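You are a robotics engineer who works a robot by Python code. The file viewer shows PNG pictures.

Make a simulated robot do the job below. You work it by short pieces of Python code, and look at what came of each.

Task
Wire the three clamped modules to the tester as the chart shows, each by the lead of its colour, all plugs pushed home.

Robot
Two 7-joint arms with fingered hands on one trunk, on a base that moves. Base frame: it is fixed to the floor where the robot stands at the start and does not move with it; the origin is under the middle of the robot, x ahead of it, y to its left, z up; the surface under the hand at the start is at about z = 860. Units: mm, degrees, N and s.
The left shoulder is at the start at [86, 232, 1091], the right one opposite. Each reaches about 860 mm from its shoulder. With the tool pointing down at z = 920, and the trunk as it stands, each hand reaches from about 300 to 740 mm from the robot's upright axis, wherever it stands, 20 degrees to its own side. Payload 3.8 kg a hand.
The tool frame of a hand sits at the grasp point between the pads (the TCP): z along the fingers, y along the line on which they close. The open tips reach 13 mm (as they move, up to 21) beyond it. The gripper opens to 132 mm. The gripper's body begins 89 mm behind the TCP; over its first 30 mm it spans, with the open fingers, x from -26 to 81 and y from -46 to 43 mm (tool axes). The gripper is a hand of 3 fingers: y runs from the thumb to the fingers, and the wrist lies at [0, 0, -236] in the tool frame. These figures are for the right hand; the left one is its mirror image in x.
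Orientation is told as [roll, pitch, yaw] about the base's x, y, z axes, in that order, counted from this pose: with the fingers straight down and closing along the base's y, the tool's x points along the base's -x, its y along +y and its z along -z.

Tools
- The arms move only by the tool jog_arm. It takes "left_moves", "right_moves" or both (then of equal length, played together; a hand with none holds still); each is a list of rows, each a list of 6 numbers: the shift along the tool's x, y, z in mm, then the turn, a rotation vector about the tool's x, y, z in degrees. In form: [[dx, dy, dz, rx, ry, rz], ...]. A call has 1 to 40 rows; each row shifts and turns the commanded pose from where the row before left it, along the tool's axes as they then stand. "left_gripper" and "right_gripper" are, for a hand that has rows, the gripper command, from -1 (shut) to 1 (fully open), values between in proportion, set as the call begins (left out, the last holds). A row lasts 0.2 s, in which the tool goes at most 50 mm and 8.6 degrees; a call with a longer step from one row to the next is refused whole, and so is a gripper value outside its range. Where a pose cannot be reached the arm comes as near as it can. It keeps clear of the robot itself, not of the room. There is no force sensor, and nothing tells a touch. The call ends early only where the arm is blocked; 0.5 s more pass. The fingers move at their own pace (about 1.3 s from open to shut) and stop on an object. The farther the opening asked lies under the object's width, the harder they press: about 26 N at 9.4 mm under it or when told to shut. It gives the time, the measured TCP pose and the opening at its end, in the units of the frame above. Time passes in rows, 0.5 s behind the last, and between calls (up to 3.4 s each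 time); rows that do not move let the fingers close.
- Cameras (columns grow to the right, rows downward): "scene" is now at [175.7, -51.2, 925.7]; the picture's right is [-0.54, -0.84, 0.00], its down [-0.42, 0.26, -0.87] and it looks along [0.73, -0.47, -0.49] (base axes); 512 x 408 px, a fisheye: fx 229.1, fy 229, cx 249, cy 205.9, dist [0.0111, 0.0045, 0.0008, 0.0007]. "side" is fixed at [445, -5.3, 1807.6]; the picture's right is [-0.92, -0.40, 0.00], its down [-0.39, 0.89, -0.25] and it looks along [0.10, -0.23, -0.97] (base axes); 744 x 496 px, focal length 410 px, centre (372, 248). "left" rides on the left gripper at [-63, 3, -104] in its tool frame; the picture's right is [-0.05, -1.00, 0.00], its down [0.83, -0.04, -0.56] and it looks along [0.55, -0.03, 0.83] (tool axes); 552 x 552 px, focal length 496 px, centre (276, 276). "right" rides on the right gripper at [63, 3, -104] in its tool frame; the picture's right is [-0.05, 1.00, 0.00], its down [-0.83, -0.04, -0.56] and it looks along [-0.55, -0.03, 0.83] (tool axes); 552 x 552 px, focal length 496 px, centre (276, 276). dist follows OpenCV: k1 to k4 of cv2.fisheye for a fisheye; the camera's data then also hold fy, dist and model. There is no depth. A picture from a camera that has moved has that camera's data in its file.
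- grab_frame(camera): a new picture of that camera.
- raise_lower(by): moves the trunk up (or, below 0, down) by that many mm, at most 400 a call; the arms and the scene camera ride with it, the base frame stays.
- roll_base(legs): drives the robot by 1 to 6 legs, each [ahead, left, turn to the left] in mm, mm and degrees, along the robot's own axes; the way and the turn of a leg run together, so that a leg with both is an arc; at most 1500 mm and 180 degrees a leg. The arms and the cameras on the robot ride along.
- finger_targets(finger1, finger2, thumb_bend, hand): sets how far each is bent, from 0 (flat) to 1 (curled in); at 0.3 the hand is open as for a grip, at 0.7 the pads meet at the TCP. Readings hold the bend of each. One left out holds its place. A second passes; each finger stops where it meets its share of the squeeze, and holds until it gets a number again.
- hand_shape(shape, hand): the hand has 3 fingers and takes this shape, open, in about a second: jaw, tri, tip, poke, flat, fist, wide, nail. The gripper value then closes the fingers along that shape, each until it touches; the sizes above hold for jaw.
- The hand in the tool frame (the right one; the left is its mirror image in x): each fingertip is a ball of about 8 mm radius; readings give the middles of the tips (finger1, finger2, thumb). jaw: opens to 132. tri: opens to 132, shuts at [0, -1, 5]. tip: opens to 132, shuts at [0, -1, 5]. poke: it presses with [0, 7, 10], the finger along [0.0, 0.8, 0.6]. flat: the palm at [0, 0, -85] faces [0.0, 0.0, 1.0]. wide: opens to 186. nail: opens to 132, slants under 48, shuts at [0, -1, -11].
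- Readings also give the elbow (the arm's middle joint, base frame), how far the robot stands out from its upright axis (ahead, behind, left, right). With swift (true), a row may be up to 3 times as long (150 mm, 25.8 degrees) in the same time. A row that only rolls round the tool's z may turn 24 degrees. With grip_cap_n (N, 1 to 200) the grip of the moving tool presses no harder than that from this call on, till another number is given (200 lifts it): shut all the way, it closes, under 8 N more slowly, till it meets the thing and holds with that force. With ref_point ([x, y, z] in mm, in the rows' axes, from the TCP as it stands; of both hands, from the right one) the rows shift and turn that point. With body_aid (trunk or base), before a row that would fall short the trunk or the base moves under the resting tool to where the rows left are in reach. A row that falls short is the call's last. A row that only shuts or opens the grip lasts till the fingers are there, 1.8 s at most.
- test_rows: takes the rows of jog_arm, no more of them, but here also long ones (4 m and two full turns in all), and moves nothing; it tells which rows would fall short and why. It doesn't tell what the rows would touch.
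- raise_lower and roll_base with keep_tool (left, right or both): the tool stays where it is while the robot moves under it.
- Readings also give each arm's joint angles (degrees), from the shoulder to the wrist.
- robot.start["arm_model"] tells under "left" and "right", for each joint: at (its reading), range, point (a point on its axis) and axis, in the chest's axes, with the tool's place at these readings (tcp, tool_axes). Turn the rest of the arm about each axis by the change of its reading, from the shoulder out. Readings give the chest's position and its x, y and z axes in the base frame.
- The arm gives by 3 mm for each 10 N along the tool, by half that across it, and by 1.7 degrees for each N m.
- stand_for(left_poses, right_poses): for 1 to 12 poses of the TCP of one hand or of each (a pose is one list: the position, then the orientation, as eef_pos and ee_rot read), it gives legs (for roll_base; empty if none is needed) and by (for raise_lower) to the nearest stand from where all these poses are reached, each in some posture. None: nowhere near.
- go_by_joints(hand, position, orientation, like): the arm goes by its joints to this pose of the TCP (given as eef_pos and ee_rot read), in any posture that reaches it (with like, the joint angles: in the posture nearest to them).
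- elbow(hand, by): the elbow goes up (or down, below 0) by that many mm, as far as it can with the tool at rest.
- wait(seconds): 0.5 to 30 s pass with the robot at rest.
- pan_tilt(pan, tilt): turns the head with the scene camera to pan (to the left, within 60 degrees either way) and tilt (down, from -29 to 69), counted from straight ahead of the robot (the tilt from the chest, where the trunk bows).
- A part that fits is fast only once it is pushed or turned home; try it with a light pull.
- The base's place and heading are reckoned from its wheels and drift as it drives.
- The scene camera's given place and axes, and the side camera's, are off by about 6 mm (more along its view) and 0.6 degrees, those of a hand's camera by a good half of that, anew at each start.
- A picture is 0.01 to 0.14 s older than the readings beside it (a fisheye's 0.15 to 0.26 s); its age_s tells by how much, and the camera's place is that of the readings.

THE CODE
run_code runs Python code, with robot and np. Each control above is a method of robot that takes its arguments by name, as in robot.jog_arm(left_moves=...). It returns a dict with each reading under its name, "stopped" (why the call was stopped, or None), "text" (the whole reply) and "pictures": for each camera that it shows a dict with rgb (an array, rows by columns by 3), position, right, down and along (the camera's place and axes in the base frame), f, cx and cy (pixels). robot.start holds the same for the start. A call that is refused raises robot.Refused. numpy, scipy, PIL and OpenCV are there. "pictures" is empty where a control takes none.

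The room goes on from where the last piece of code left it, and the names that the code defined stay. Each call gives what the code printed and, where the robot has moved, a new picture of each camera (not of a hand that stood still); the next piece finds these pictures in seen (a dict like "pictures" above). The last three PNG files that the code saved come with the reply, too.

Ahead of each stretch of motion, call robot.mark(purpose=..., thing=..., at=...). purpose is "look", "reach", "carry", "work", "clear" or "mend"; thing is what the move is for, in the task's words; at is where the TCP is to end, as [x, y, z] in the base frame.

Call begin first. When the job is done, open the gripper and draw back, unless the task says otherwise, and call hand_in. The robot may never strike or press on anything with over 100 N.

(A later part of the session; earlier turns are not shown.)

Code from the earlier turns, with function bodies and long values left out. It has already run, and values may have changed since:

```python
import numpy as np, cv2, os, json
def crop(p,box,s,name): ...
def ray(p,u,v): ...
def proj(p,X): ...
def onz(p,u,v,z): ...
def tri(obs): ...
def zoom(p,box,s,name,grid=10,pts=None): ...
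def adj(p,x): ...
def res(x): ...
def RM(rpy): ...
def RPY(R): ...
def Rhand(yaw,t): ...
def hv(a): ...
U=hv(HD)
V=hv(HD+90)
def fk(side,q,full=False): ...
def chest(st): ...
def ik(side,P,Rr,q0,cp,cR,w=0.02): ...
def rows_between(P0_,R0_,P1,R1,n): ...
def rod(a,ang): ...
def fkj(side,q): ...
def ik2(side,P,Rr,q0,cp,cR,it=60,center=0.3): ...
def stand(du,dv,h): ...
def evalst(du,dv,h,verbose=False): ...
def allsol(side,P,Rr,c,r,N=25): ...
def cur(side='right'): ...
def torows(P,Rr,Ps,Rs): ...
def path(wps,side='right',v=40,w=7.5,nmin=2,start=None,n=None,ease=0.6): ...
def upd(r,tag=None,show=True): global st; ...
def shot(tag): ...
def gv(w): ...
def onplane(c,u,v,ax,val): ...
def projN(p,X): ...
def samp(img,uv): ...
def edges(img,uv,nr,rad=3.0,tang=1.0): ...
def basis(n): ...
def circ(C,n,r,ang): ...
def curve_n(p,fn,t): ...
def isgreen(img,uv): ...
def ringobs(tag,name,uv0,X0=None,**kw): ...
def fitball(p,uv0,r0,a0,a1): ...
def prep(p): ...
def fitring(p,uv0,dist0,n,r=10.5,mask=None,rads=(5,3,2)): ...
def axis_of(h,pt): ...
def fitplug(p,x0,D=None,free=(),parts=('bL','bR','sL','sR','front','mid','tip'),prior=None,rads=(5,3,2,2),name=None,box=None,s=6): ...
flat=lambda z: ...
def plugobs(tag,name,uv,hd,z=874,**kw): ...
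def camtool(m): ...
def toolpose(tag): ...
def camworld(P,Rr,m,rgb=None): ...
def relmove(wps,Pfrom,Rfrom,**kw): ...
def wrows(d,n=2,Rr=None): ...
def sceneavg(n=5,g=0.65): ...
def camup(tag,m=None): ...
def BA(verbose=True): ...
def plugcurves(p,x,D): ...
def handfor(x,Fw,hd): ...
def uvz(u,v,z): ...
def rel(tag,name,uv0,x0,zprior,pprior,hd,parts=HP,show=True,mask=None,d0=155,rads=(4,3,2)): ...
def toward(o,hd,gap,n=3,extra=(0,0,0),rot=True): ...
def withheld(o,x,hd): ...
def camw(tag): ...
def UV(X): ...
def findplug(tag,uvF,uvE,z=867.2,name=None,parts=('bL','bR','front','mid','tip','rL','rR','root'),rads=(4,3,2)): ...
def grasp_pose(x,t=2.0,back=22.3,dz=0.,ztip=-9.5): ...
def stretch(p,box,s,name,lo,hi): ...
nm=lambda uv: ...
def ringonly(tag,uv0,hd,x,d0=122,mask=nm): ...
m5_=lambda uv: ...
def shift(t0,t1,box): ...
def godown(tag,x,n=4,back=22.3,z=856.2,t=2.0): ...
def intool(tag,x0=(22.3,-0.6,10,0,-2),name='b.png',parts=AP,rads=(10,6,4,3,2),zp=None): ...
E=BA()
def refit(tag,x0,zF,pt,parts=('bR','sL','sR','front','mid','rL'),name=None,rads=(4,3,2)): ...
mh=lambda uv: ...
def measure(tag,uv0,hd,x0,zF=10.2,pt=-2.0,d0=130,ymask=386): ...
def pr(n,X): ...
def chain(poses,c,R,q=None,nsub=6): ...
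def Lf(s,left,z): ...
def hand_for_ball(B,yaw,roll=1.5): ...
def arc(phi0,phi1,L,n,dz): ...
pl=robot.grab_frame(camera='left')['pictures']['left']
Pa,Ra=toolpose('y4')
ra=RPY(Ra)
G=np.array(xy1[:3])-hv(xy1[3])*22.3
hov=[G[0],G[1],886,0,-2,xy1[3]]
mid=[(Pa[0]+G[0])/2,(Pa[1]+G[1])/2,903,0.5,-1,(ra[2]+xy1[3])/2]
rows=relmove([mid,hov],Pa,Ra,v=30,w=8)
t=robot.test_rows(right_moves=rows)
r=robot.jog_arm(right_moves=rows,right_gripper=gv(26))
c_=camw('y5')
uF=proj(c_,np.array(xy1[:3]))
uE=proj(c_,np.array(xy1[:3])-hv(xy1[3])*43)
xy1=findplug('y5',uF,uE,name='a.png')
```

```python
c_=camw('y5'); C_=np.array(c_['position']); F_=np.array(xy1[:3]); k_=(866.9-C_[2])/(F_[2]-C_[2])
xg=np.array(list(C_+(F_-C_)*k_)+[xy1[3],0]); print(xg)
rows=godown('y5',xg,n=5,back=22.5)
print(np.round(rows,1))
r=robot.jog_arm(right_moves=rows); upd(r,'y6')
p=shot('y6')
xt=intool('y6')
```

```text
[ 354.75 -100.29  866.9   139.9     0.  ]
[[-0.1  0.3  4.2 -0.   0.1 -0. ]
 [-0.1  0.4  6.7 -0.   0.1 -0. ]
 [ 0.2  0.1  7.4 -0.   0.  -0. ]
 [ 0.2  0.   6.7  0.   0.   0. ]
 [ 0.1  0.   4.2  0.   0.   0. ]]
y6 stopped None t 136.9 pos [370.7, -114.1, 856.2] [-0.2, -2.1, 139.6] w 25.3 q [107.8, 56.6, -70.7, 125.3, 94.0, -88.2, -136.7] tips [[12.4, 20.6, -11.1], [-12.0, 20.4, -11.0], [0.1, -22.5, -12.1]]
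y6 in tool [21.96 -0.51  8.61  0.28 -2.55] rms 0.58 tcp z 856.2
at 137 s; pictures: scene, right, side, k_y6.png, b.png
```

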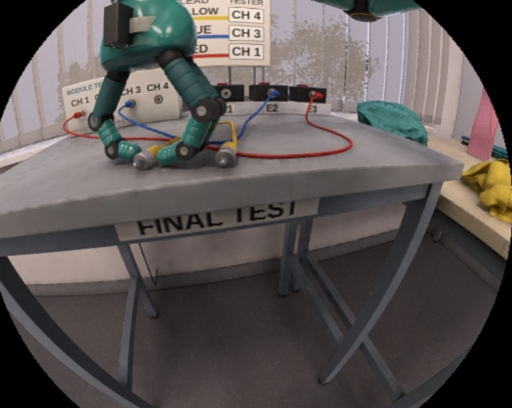

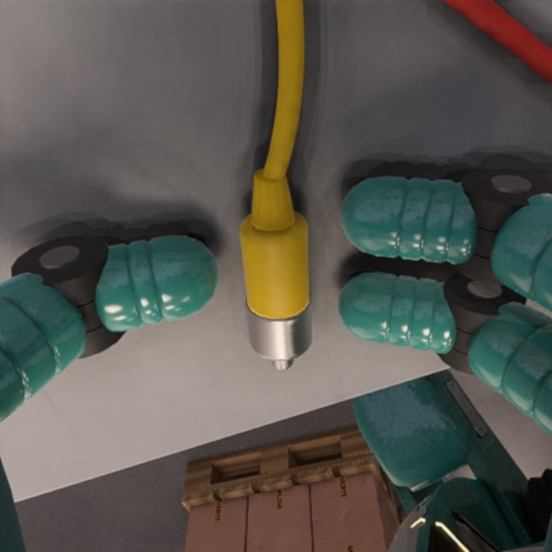

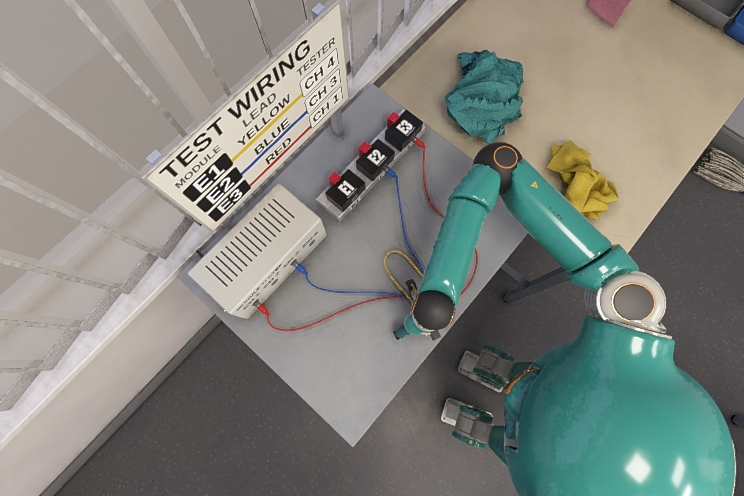

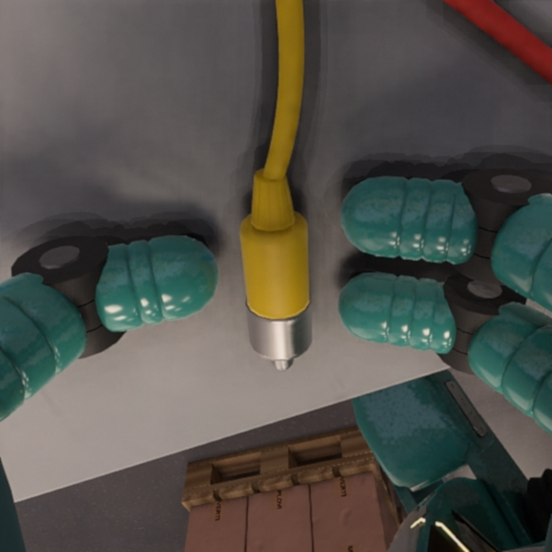

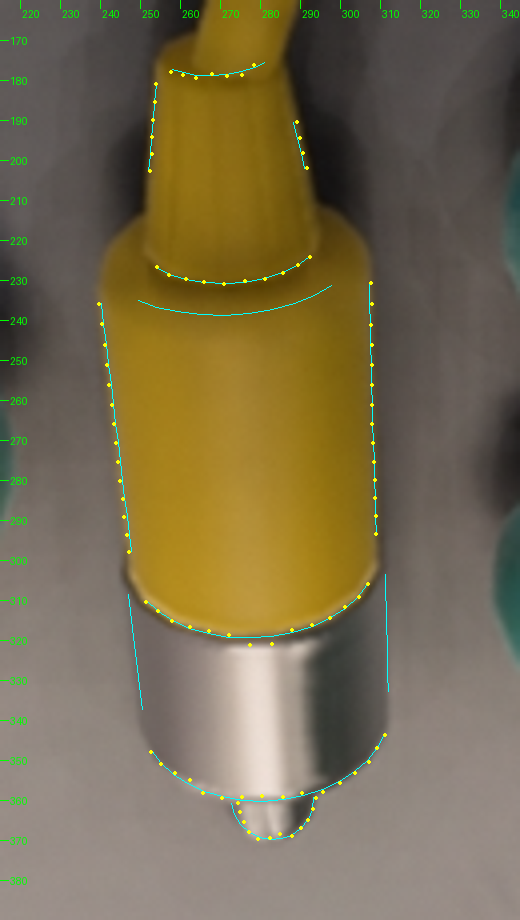

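```python
r=robot.jog_arm(right_moves=[[1.2,0,0.6,0,0,0]]+[[0]*6]*5,right_gripper=-1)
upd(r,'y7')
p=shot('y7')
x=intool('y7',x0=(22.7,-3.2,10,-7,-2))
```

```text
y7 stopped None t 138.5 pos [372.8, -115.4, 856.9] [-0.1, -2.2, 139.7] w 8.5 q [107.7, 56.8, -70.7, 125.1, 94.0, -88.1, -137.1] tips [[11.7, 11.1, -12.0], [-12.0, 11.3, -10.4], [0.4, -12.5, -13.0]]
y7 in tool [24.99 -3.71  8.7  -8.31 -2.3 ] rms 0.68 tcp z 857.0
at 138 s; pictures: scene, right, side, k_y7.png, b.png
```

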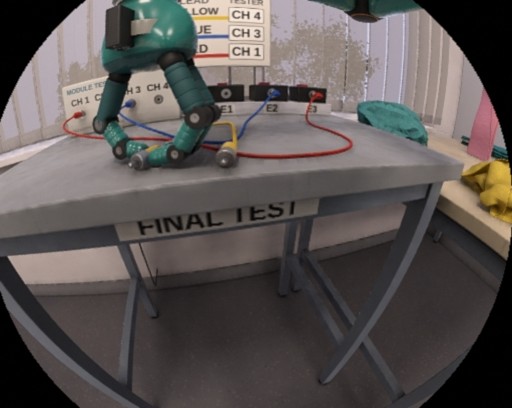

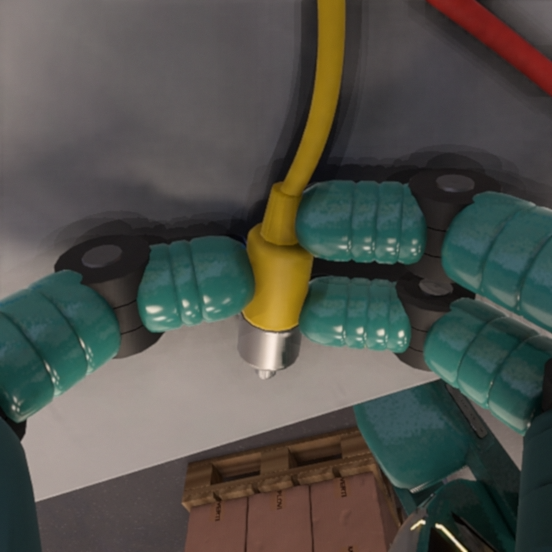

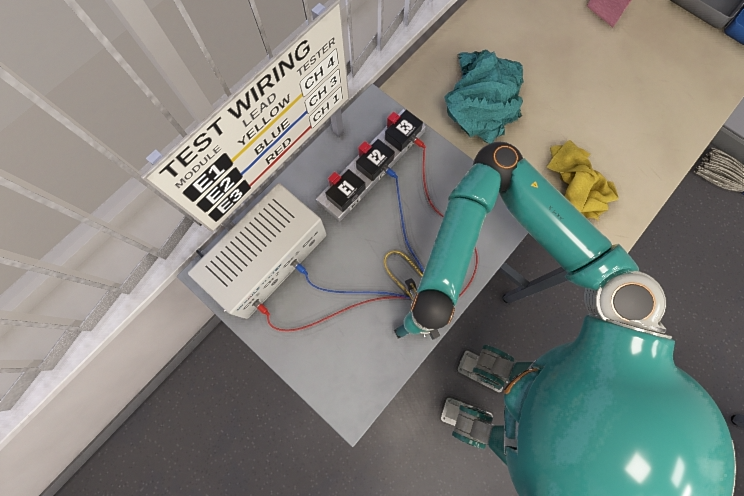

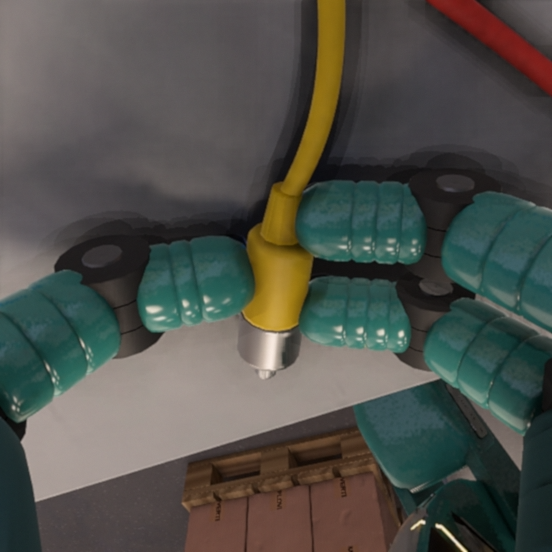

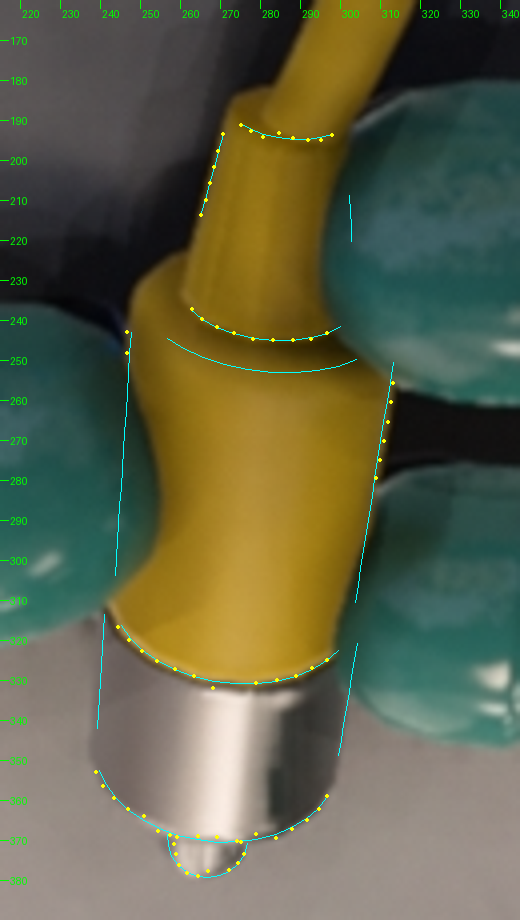

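```python
held=np.array([23.6,-3.65,10.3,-8.2,-2.0]); hd=E['hM']
pre=handfor(held,E['so']['E1']+np.array([0,0,0.5])-hv(hd)*(10+14),hd)
Pa,Ra=toolpose('y7'); ra=RPY(Ra)
print(UV(Pa),ra,UV(np.array(pre[:3])),pre[3:])
vpre=UV(np.array(pre[:3]))[1]
wps=[list(Pa+np.array([0,0,15.]))+list(ra),
     list(uvz(435,12,897))+[0,-2,95],
     list(uvz(520,-20,905))+[0,-2,35],
     list(uvz(600,vpre+14,pre[2]+1))+[0,-2,pre[5]+1],
     list(pre)]
rows=relmove(wps,Pa,Ra,v=30,w=7.5)
print(len(rows)); print(np.round(rows,1))
t=robot.test_rows(right_moves=rows); print(t['text'][:400])
```

```text
[390.1    3.95 857.01] [ -0.04  -2.21 139.81] [ 643.81 -112.08  900.2 ] [0, np.float64(-2.0206417103208065), np.float64(-9.488889594763949)]
27
[[ -0.6  -0.  -14.6   0.    0.    0. ]
 [  0.6  -0.6  -6.2   0.    0.    1.1]
 [  3.   -2.3  -5.8   0.1   0.    4. ]
 [  4.6  -3.9  -4.5   0.2   0.    6.2]
 [  5.3  -5.4  -3.4   0.3   0.    7.7]
 [  5.1  -6.7  -2.5   0.3   0.    8.4]
 [  4.3  -7.4  -1.9   0.3   0.    8.3]
 [  3.2  -7.3  -1.6   0.3   0.    7.4]
 [  2.5  -6.8  -1.5   0.2   0.    6.4]
 [  3.   -7.2  -1.4   0.2  -0.    6.3]
 [  3.3  -7.8  -1.3   0.2   0.    6.3]
 [  3.4  -8.4  -1.2   0.2   0.    6.3]
 [  3.2  -9.2  -1.1   0.2  -0.    6.3]
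 [  2.9  -9.8  -0.9   0.2  -0.    6.3]
 [  2.3 -10.5  -0.7   0.2   0.    6.3]
 [  1.5 -11.   -0.5   0.2   0.    6.3]
 [  0.6 -11.3  -0.3   0.2   0.    6.3]
 [ -0.3 -11.5  -0.    0.2  -0.    6.4]
 [  0.3 -12.9   0.2   0.3   0.    7.3]
 [  0.3 -14.7   0.5   0.3  -0.    8. ]
 [ -1.3 -16.2   0.7   0.3  -0.    8. ]
 [ -4.  -16.9   0.9   0.3   0.    7.4]
 [ -7.3 -16.6   1.    0.2   0.    6. ]
 [-10.7 -15.2   1.1   0.1  -0.    3.9]
 [-14.8 -13.    1.1   0.   -0.    1.4]
 [-19.8  -9.6   1.2   0.   -0.    0.5]
 [-14.2  -5.9   0.8   0.   -0.    0.1]]
every row is in reach
right fingertips at the last pose, as now bent (base frame): [[568.0, -290.0, 912.0], [592.0, -294.0, 912.0], [576.0, -316.0, 913.0]]
at 138 s; pictures: scene, side
```

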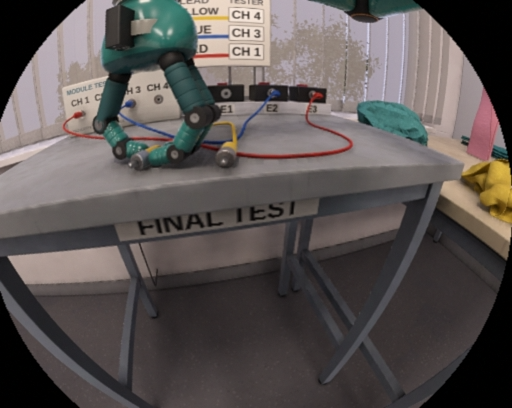

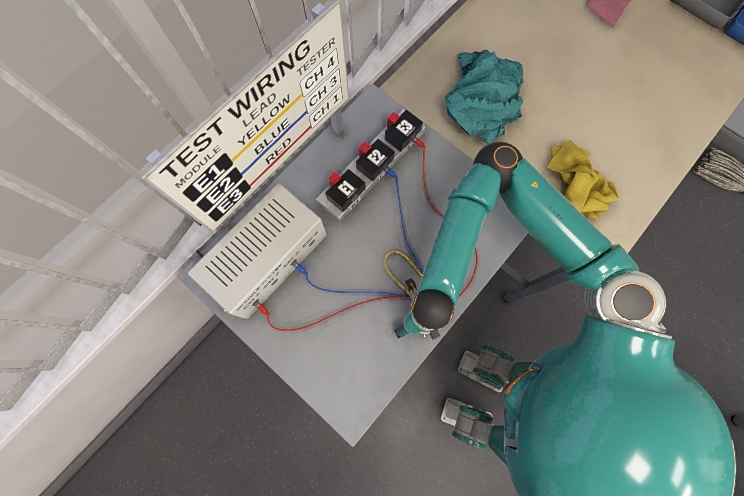

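```python
robot.mark(purpose='carry',thing='yellow lead, first plug, to E1',at=[float(v) for v in pre[:3]])
r=robot.jog_arm(right_moves=rows); upd(r,'y8')
p=shot('y8')
print(proj(camw('y8'),E['so']['E1']))
```

```text
y8 stopped None t 144.3 pos [579.0, -304.2, 899.0] [0.0, -2.3, -9.4] w 6.0 q [111.8, 70.0, -75.6, 84.9, 96.6, -89.5, -40.1] tips [[12.4, 11.4, -11.3], [-11.6, 10.6, -10.2], [0.4, -13.0, -12.5]]
[264.45 413.24]
at 144 s; pictures: scene, right, side, k_y8.png
```

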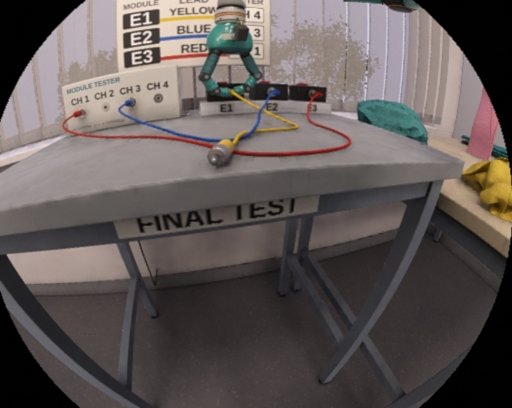

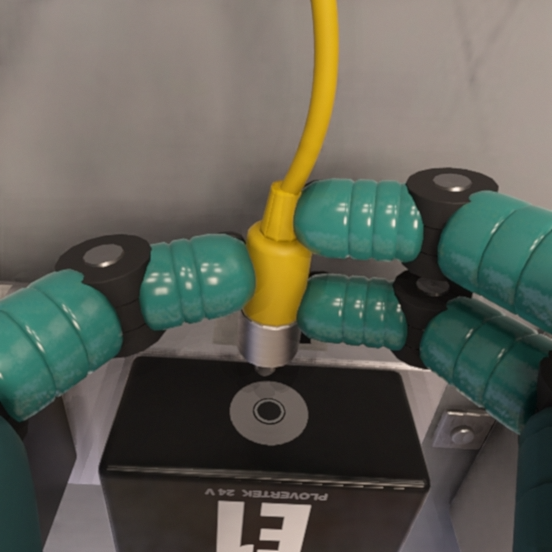

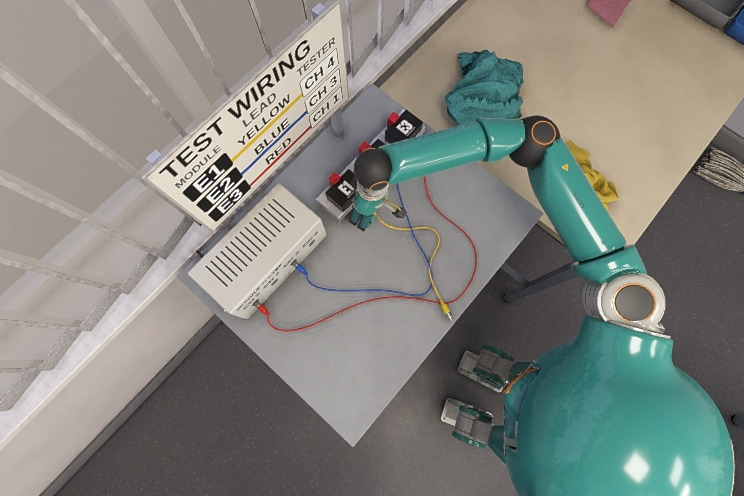

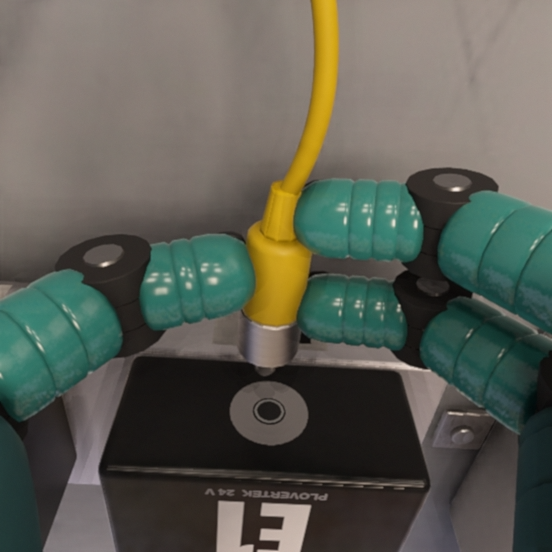

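```python
held,o=measure('y8',(268,412),hd,held)
```

```text
y8 held [22.56 -3.91 10.2  -9.24 -2.  ] rms 0.89
ring [ 623.8  -315.77  910.89] [ 690.27 -111.17  910.89] px [269.19 411.16] rms 0.10 59
 socket-tip (along,left,up) [13.98  2.47  0.42] plug heading -18.6 pitch 0.2
at 144 s; pictures: b.png, a.png
```

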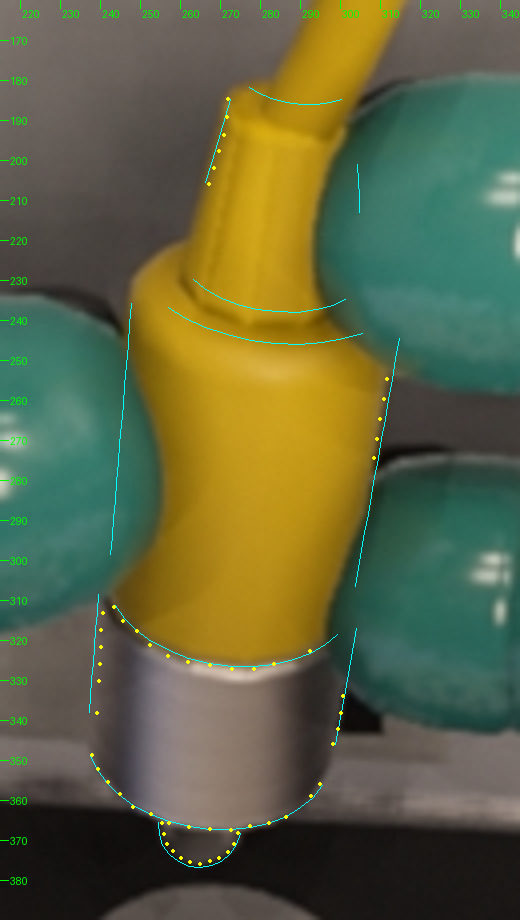

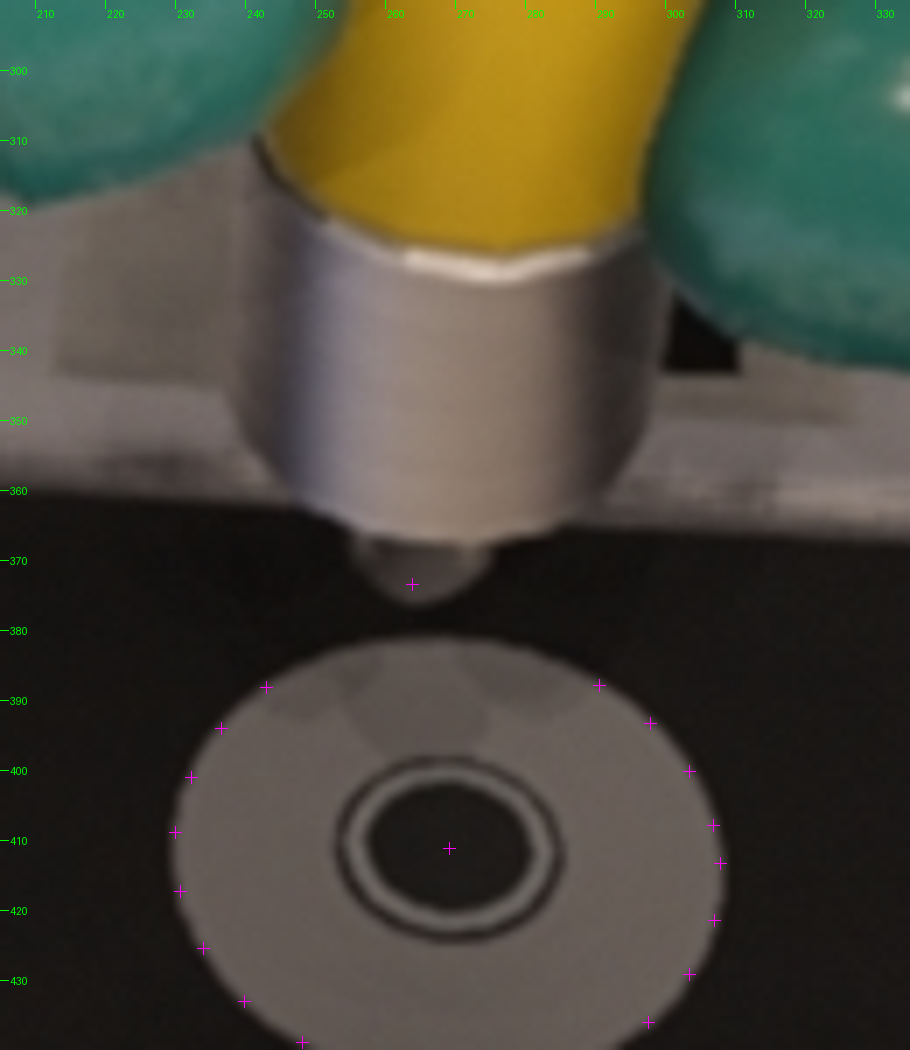

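```python
rows=toward(o,hd,2.5,extra=(0,0,-0.2))
print(np.round(rows,2))
r=robot.jog_arm(right_moves=rows)
upd(r,'p1')
p=shot('p1')
o=ringonly('p1',(265,386),hd,held)
```

```text
[[-3.87  0.1   0.03 -0.02  0.08 -0.29]
 [-3.87  0.08  0.03 -0.02  0.08 -0.29]
 [-3.87  0.06  0.02 -0.02  0.08 -0.29]]
p1 stopped None t 145.2 pos [590.2, -305.3, 900.8] [-0.1, -2.3, -9.2] w 6.0 q [112.0, 68.4, -75.5, 81.5, 96.3, -90.0, -42.4] tips [[12.4, 11.4, -11.3], [-11.6, 10.6, -10.2], [0.4, -13.0, -12.5]]
ring [ 624.09 -316.79  911.58] [ 690.87 -112.05  911.58] px [261.8  379.73] rms 0.11 50
 socket-tip (along,left,up) [ 3.24 -0.32 -0.82] plug heading -18.2 pitch 0.3
at 145 s; pictures: scene, right, side, k_p1.png, a.png
```

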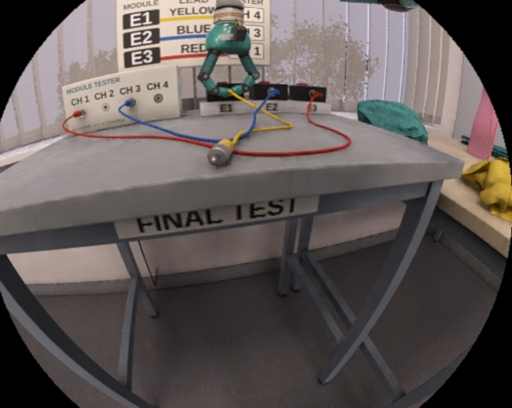

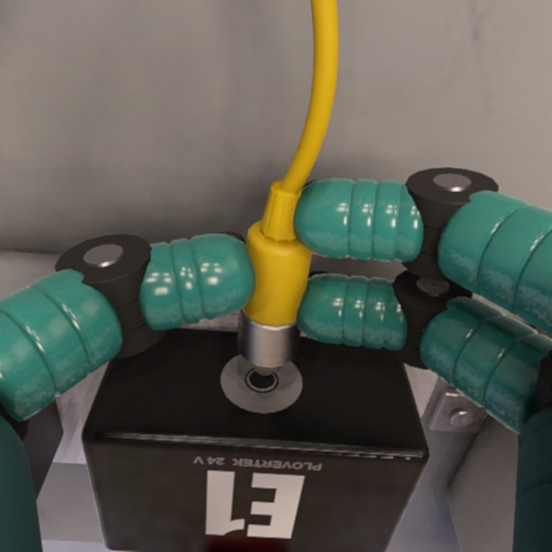

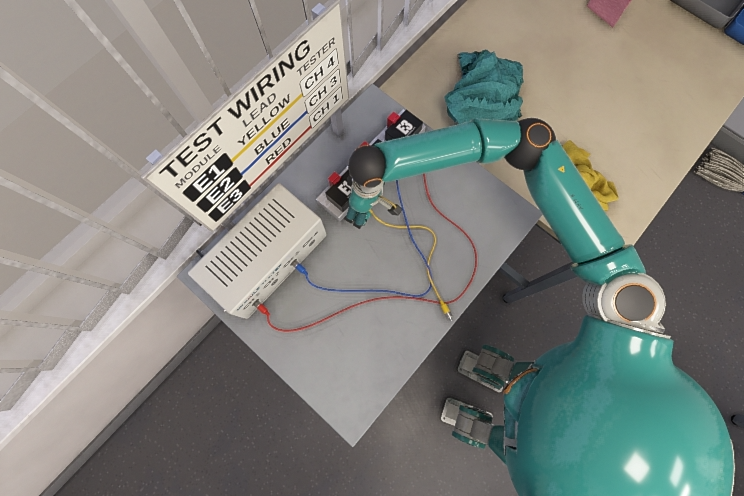

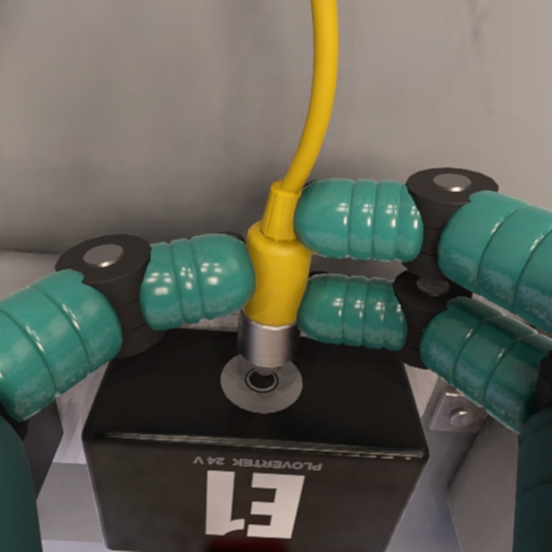

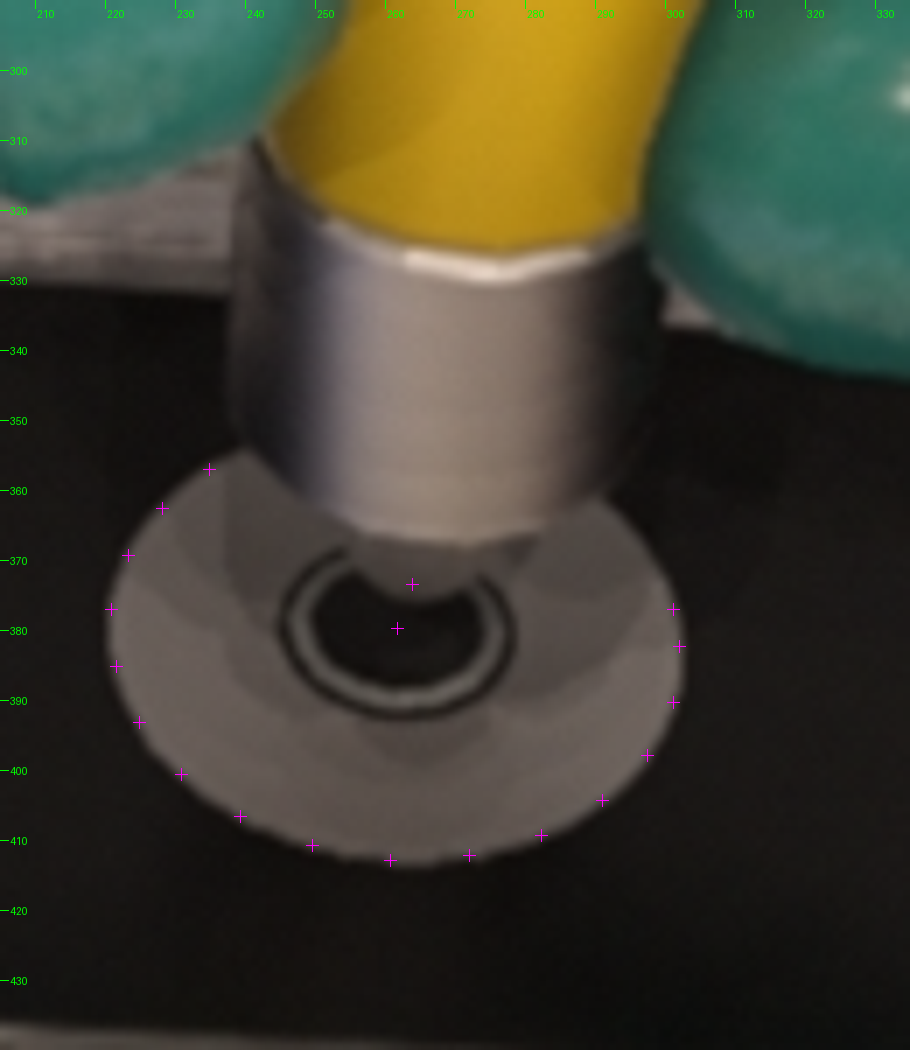

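```python
robot.mark(purpose='work',thing='push yellow plug home into E1',at=[float(v) for v in cur()[0]+hv(hd)*14])
rows=wrows(hv(hd)*1.2+hv(hd+90)*-0.3+np.array([0,0,-1.1]),1)+wrows(hv(hd)*5.3,3)
r=robot.jog_arm(right_moves=rows)
upd(r,'p2')
p=shot('p2')
zoom(p,(205,290,335,440),7,'a.png')
print(toolpose('p2')[0]-toolpose('p1')[0])
```

```text
p2 stopped None t 146.5 pos [595.0, -307.5, 899.4] [-0.1, -2.5, -8.9] w 6.1 q [112.0, 67.8, -75.5, 79.8, 96.1, -90.1, -43.6] tips [[12.4, 11.4, -11.3], [-11.6, 10.6, -10.2], [0.4, -13.0, -12.5]]
[ 4.57 -1.89 -1.23]
at 146 s; pictures: scene, right, side, k_p2.png, a.png
```

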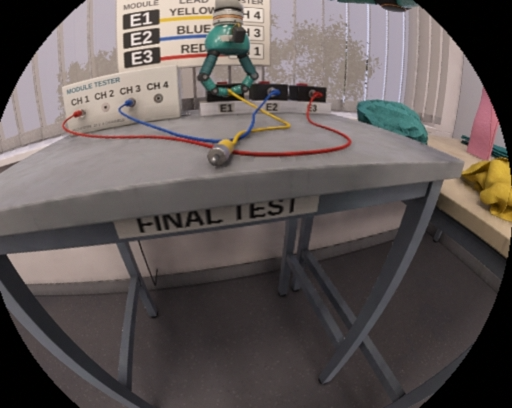

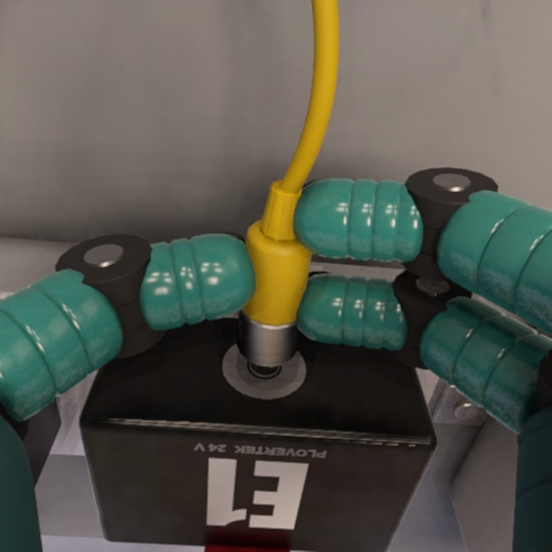

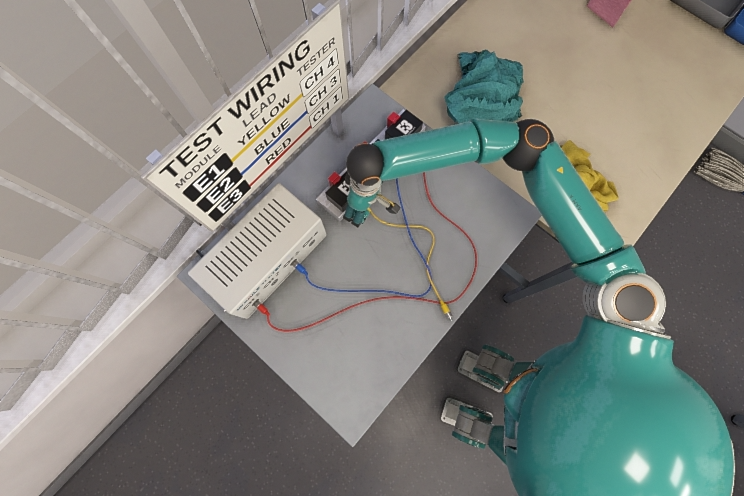

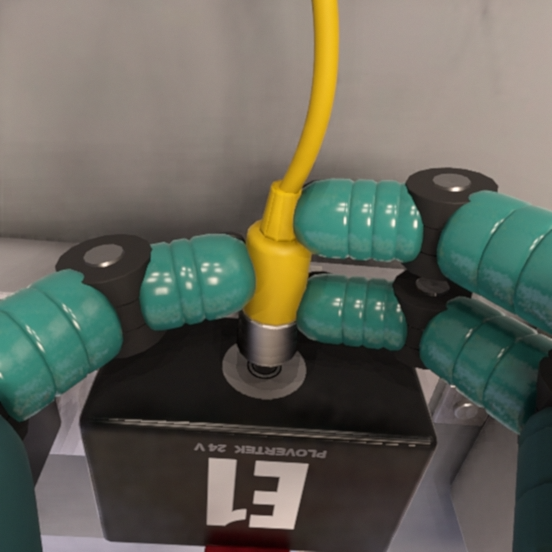

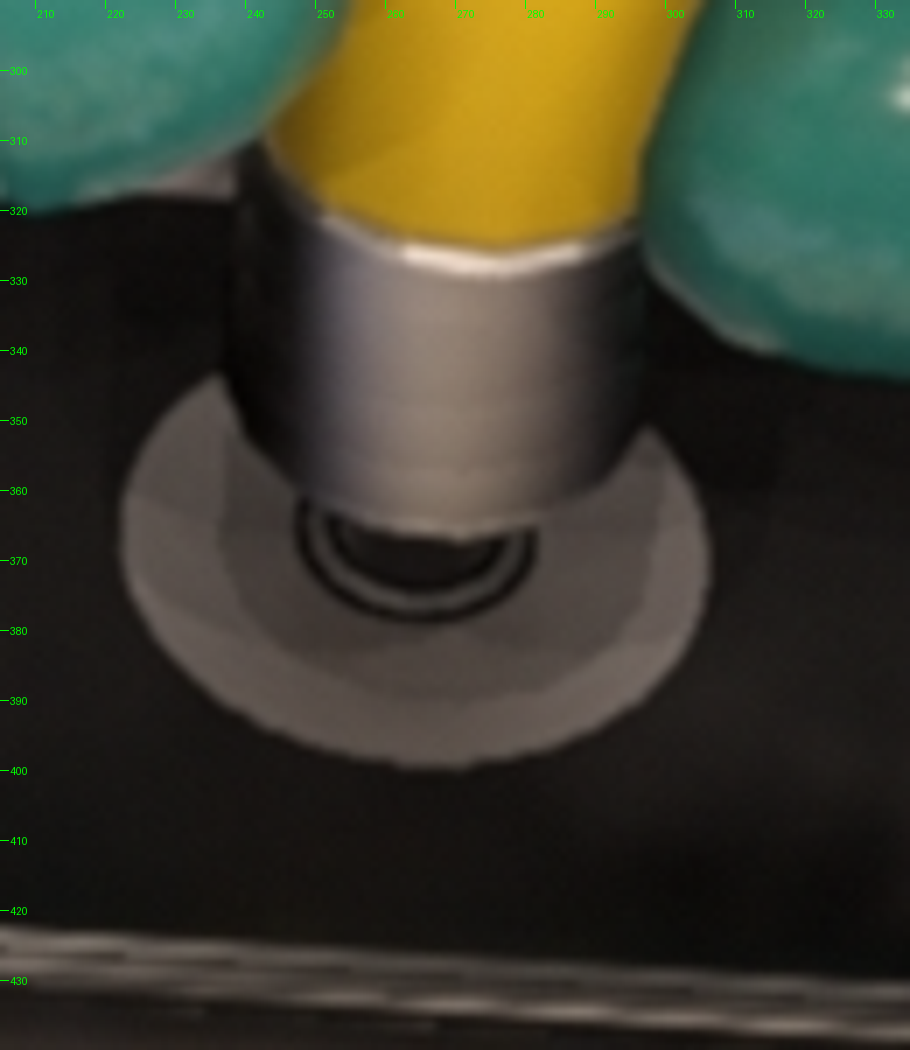

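```python
r=robot.jog_arm(right_moves=wrows(hv(hd)*13.8,7))
upd(r,'p3')
p=shot('p3')
zoom(p,(205,270,335,420),7,'a.png')
print((toolpose('p3')[0]-toolpose('p2')[0])@hv(hd),(toolpose('p3')[0]-toolpose('p1')[0])@hv(hd))
```

```text
p3 stopped None t 148.2 pos [602.7, -310.6, 900.0] [-0.1, -2.1, -8.8] w 5.2 q [112.4, 66.3, -76.6, 76.1, 96.5, -89.8, -46.0] tips [[12.4, 11.4, -11.3], [-11.6, 10.6, -10.2], [0.4, -13.0, -12.5]]
9.348420591950823 14.282294195156487
at 148 s; pictures: scene, right, side, k_p3.png, a.png
```

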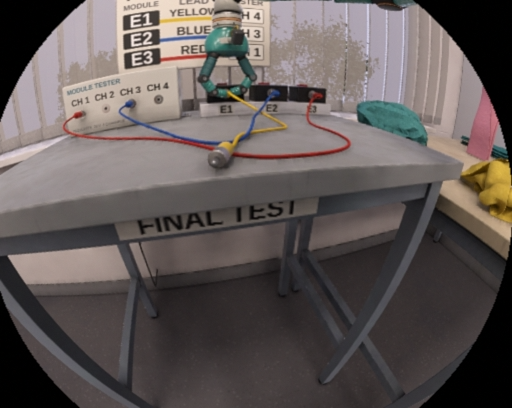

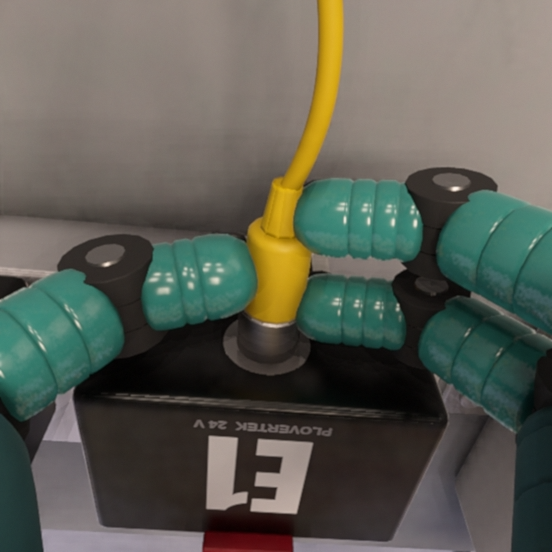

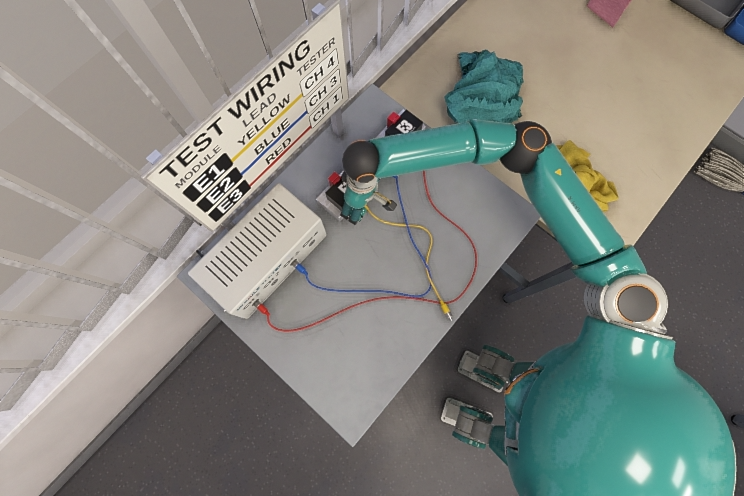

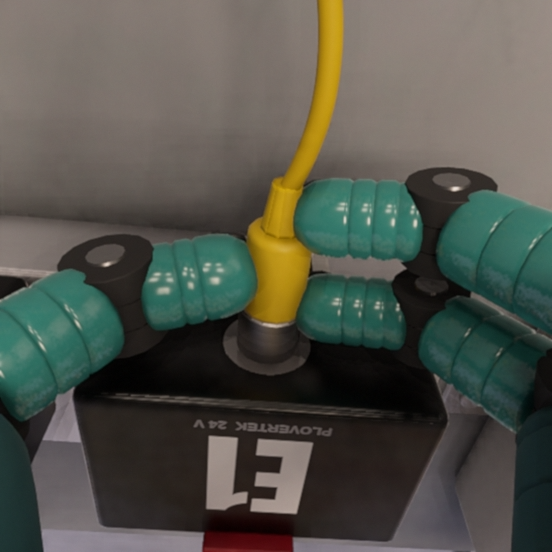

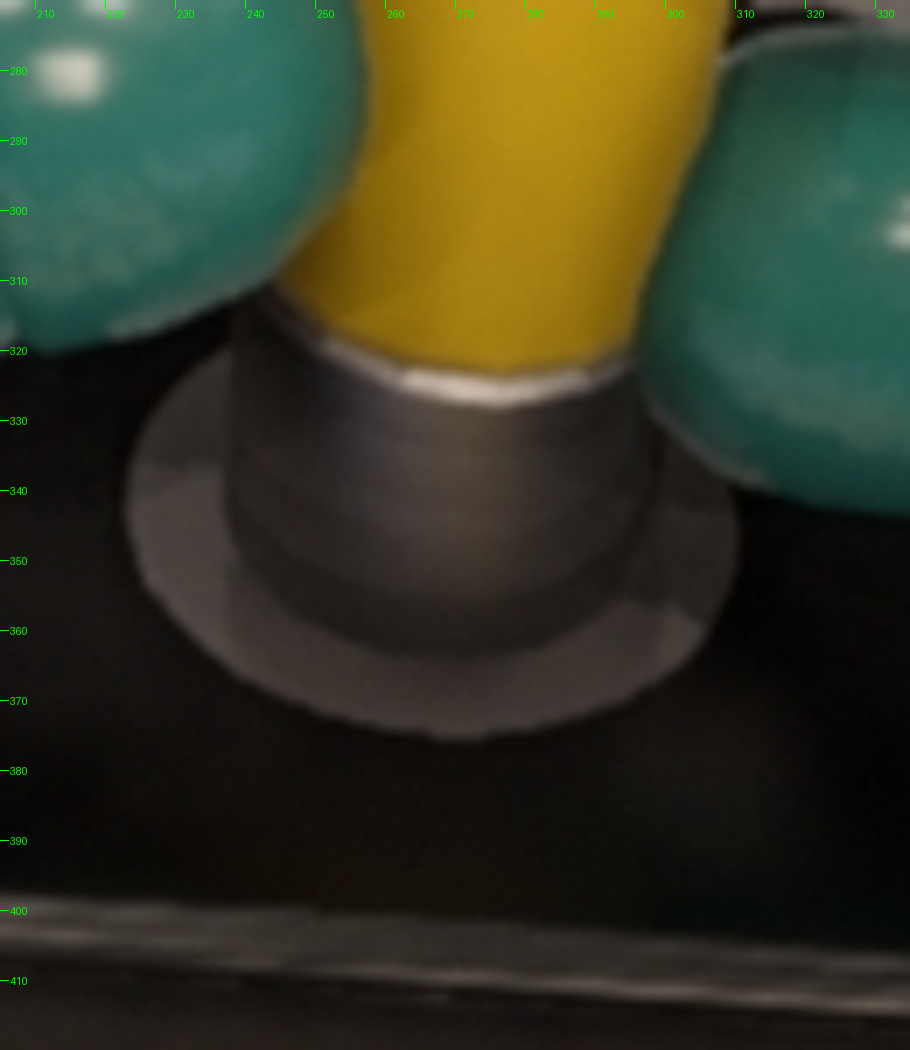

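```python
r=robot.jog_arm(right_moves=wrows(-hv(hd)*7.8,3))
upd(r,'seat5')
p=shot('seat5')
zoom(p,(205,270,335,420),7,'a.png')
print((toolpose('seat5')[0]-toolpose('p1')[0])@hv(hd),'commanded',20.3-7.8)
print('label',shift('p3','seat5',(180,410,340,520)),'plug',shift('p3','seat5',(254,300,293,335)))
ps=robot.grab_frame(camera='side')['pictures']['side']
pl=robot.grab_frame(camera='left')['pictures']['left']
zoom(ps,(380,210,490,335),8,'b.png')
zoom(pl,(100,380,330,552),4,'c.png',grid=20)
```

```text
seat5 stopped None t 149.3 pos [603.0, -310.1, 900.0] [-0.1, -2.3, -9.0] w 5.1 q [112.3, 66.9, -76.3, 77.6, 96.2, -89.6, -44.8] tips [[12.3, 9.6, -11.1], [-11.6, 10.6, -10.2], [0.4, -13.0, -12.5]]
13.280660056444743 commanded 12.5
label [0.33 2.76 0.98] plug [-0.4   2.65  0.98]
at 149 s; pictures: scene, side, a.png, b.png, c.png
```

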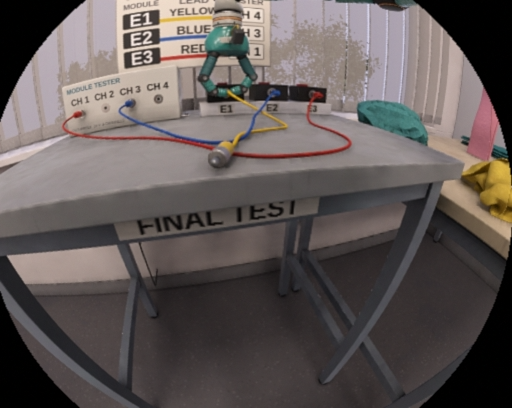

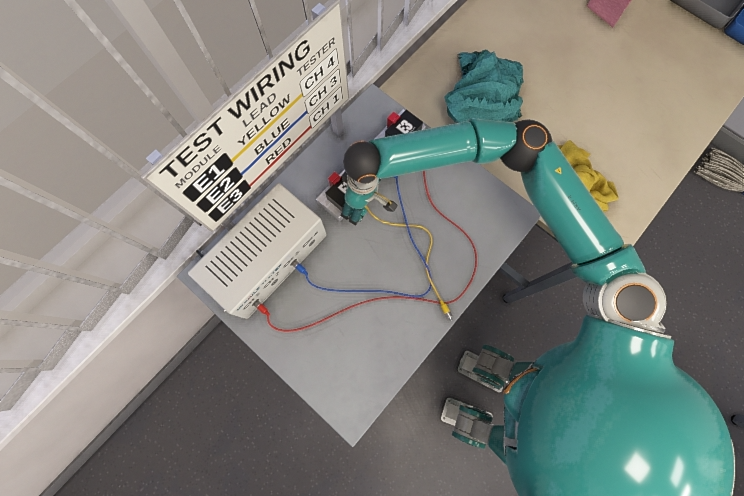

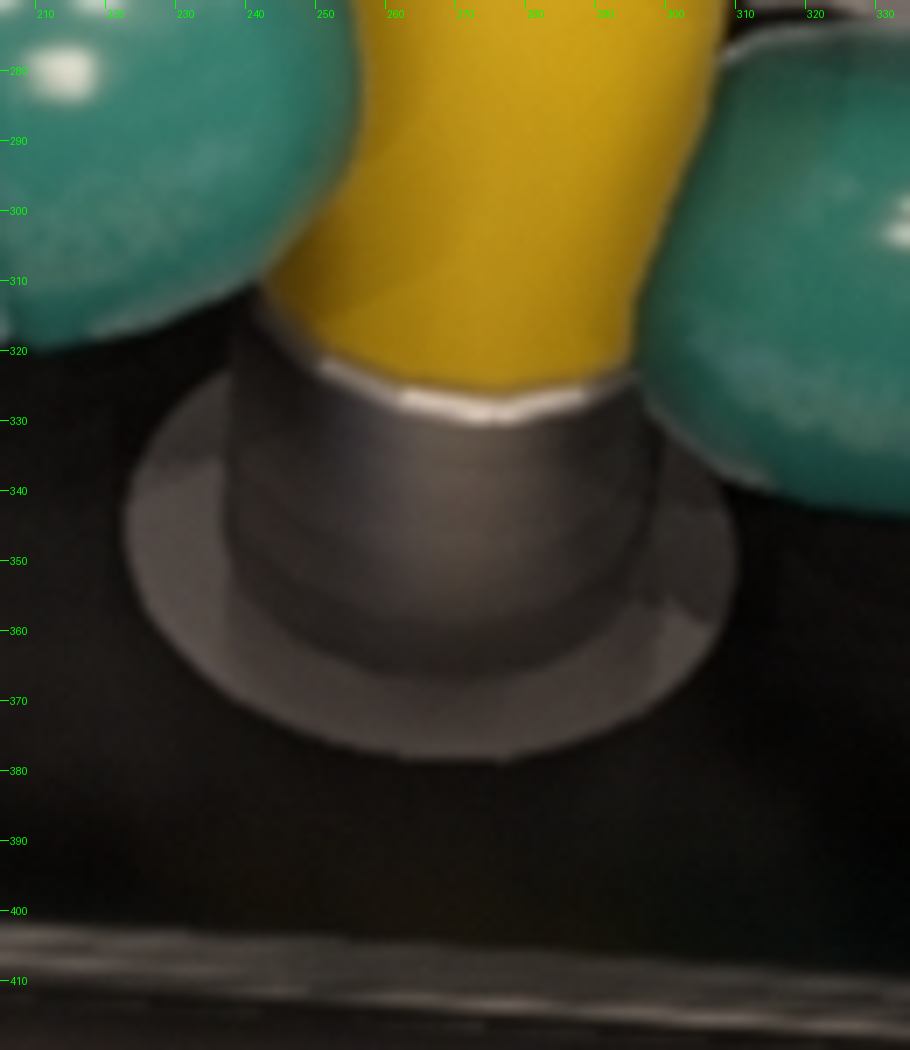

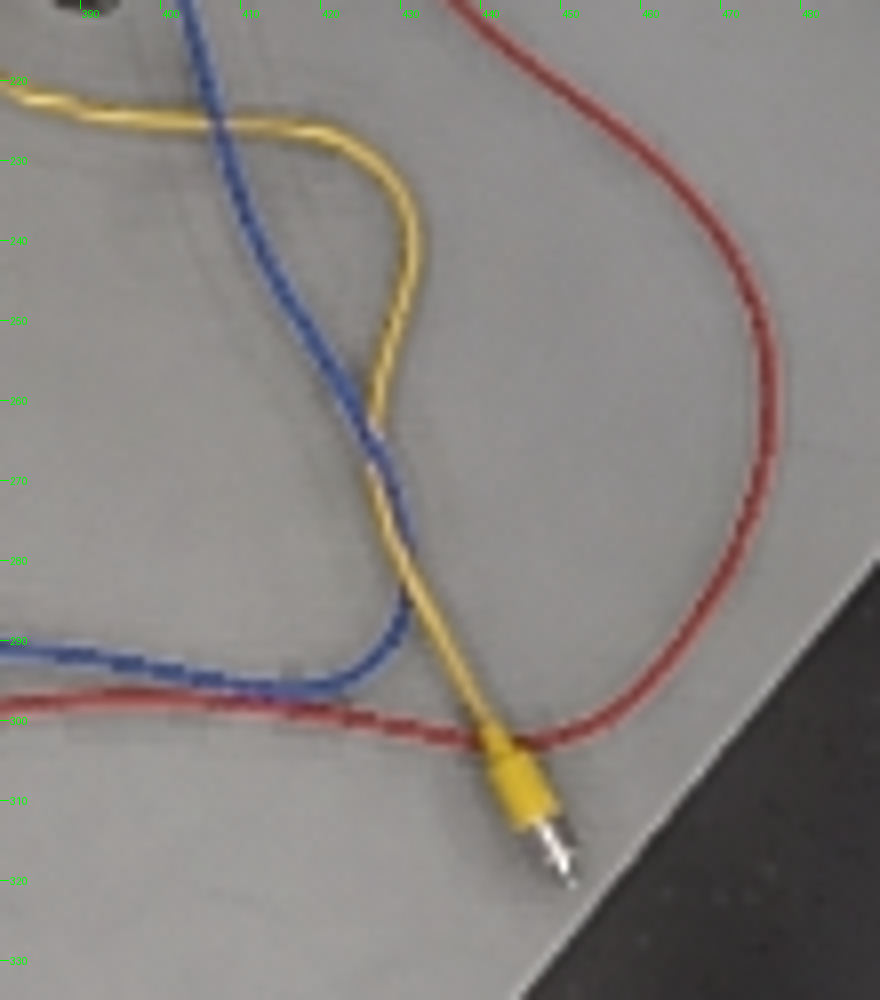

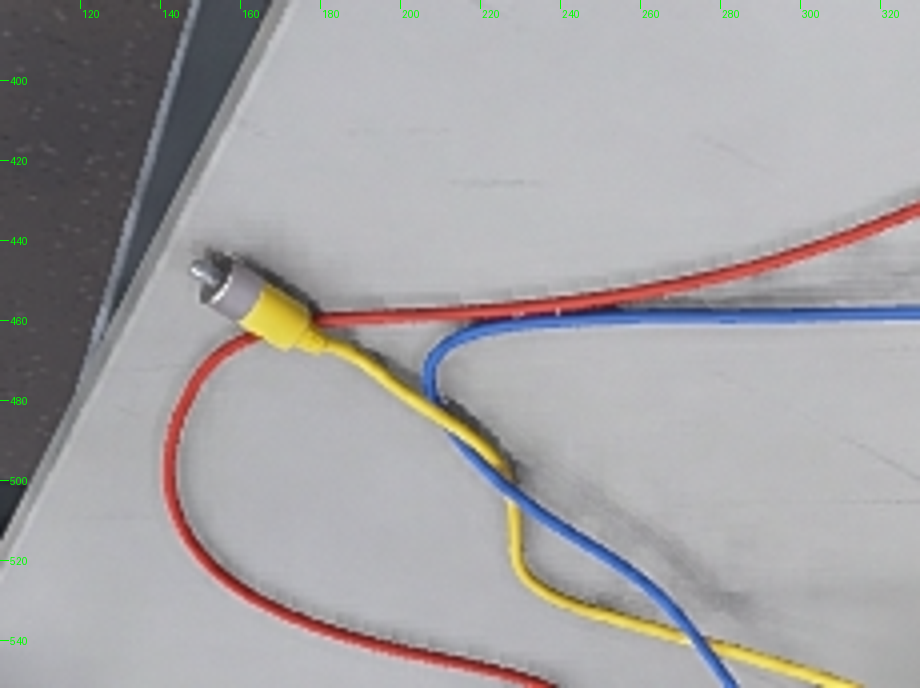

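```python
A_=onz(ps,451.7,320.5,867.2); B_=onz(ps,440.8,300.5,867.2)
A2=onz(pl,148.5,445.5,867.2); B2=onz(pl,181,466,867.2)
for n,X in (('tip',A_),('end',B_),('tip l',A2),('end l',B2)): pr(n,X)
for a,b in ((A_,B_),(A2,B2)): d=a-b; print(np.linalg.norm(d),np.degrees(np.arctan2(d[1],d[0])))
# offsets found for the first plug: side +(3,-2.5), left +(1.5,-9.5) in u,v
tipR=0.5*(A_+U*3-V*2.5+A2+U*1.5-V*9.5); endR=0.5*(B_+U*3-V*2.5+B2+U*1.5-V*9.5)
d=tipR-endR; hR=np.degrees(np.arctan2(d[1],d[0])); FR=0.5*(tipR+endR)+hv(hR)*16.7
print(hR,UV(FR))
Hh=FR-hv(hR)*10-hv(hR+90)*(40-19)
print(UV(Hh))
Pc_,Rc_=cur(); rr=RPY(Rc_)
```

```text
tip [ 308.8 -144.8  867.2] uv [338.2 -44.1 867.2]
end [ 347.8 -177.2  867.2] uv [385.3 -63.1 867.2]
tip l [ 313.8 -138.6  867.2] uv [341.1 -36.6 867.2]
end l [ 352.8 -172.8  867.2] uv [388.6 -57.4 867.2]
50.72221924299562 140.2806742904055
51.840432994515815 138.6626409202004
139.46283652197454 [350.16 -49.8  867.2 ]
[367.53 -34.32 867.2 ]
at 149 s; pictures: none, as the robot has not moved
```

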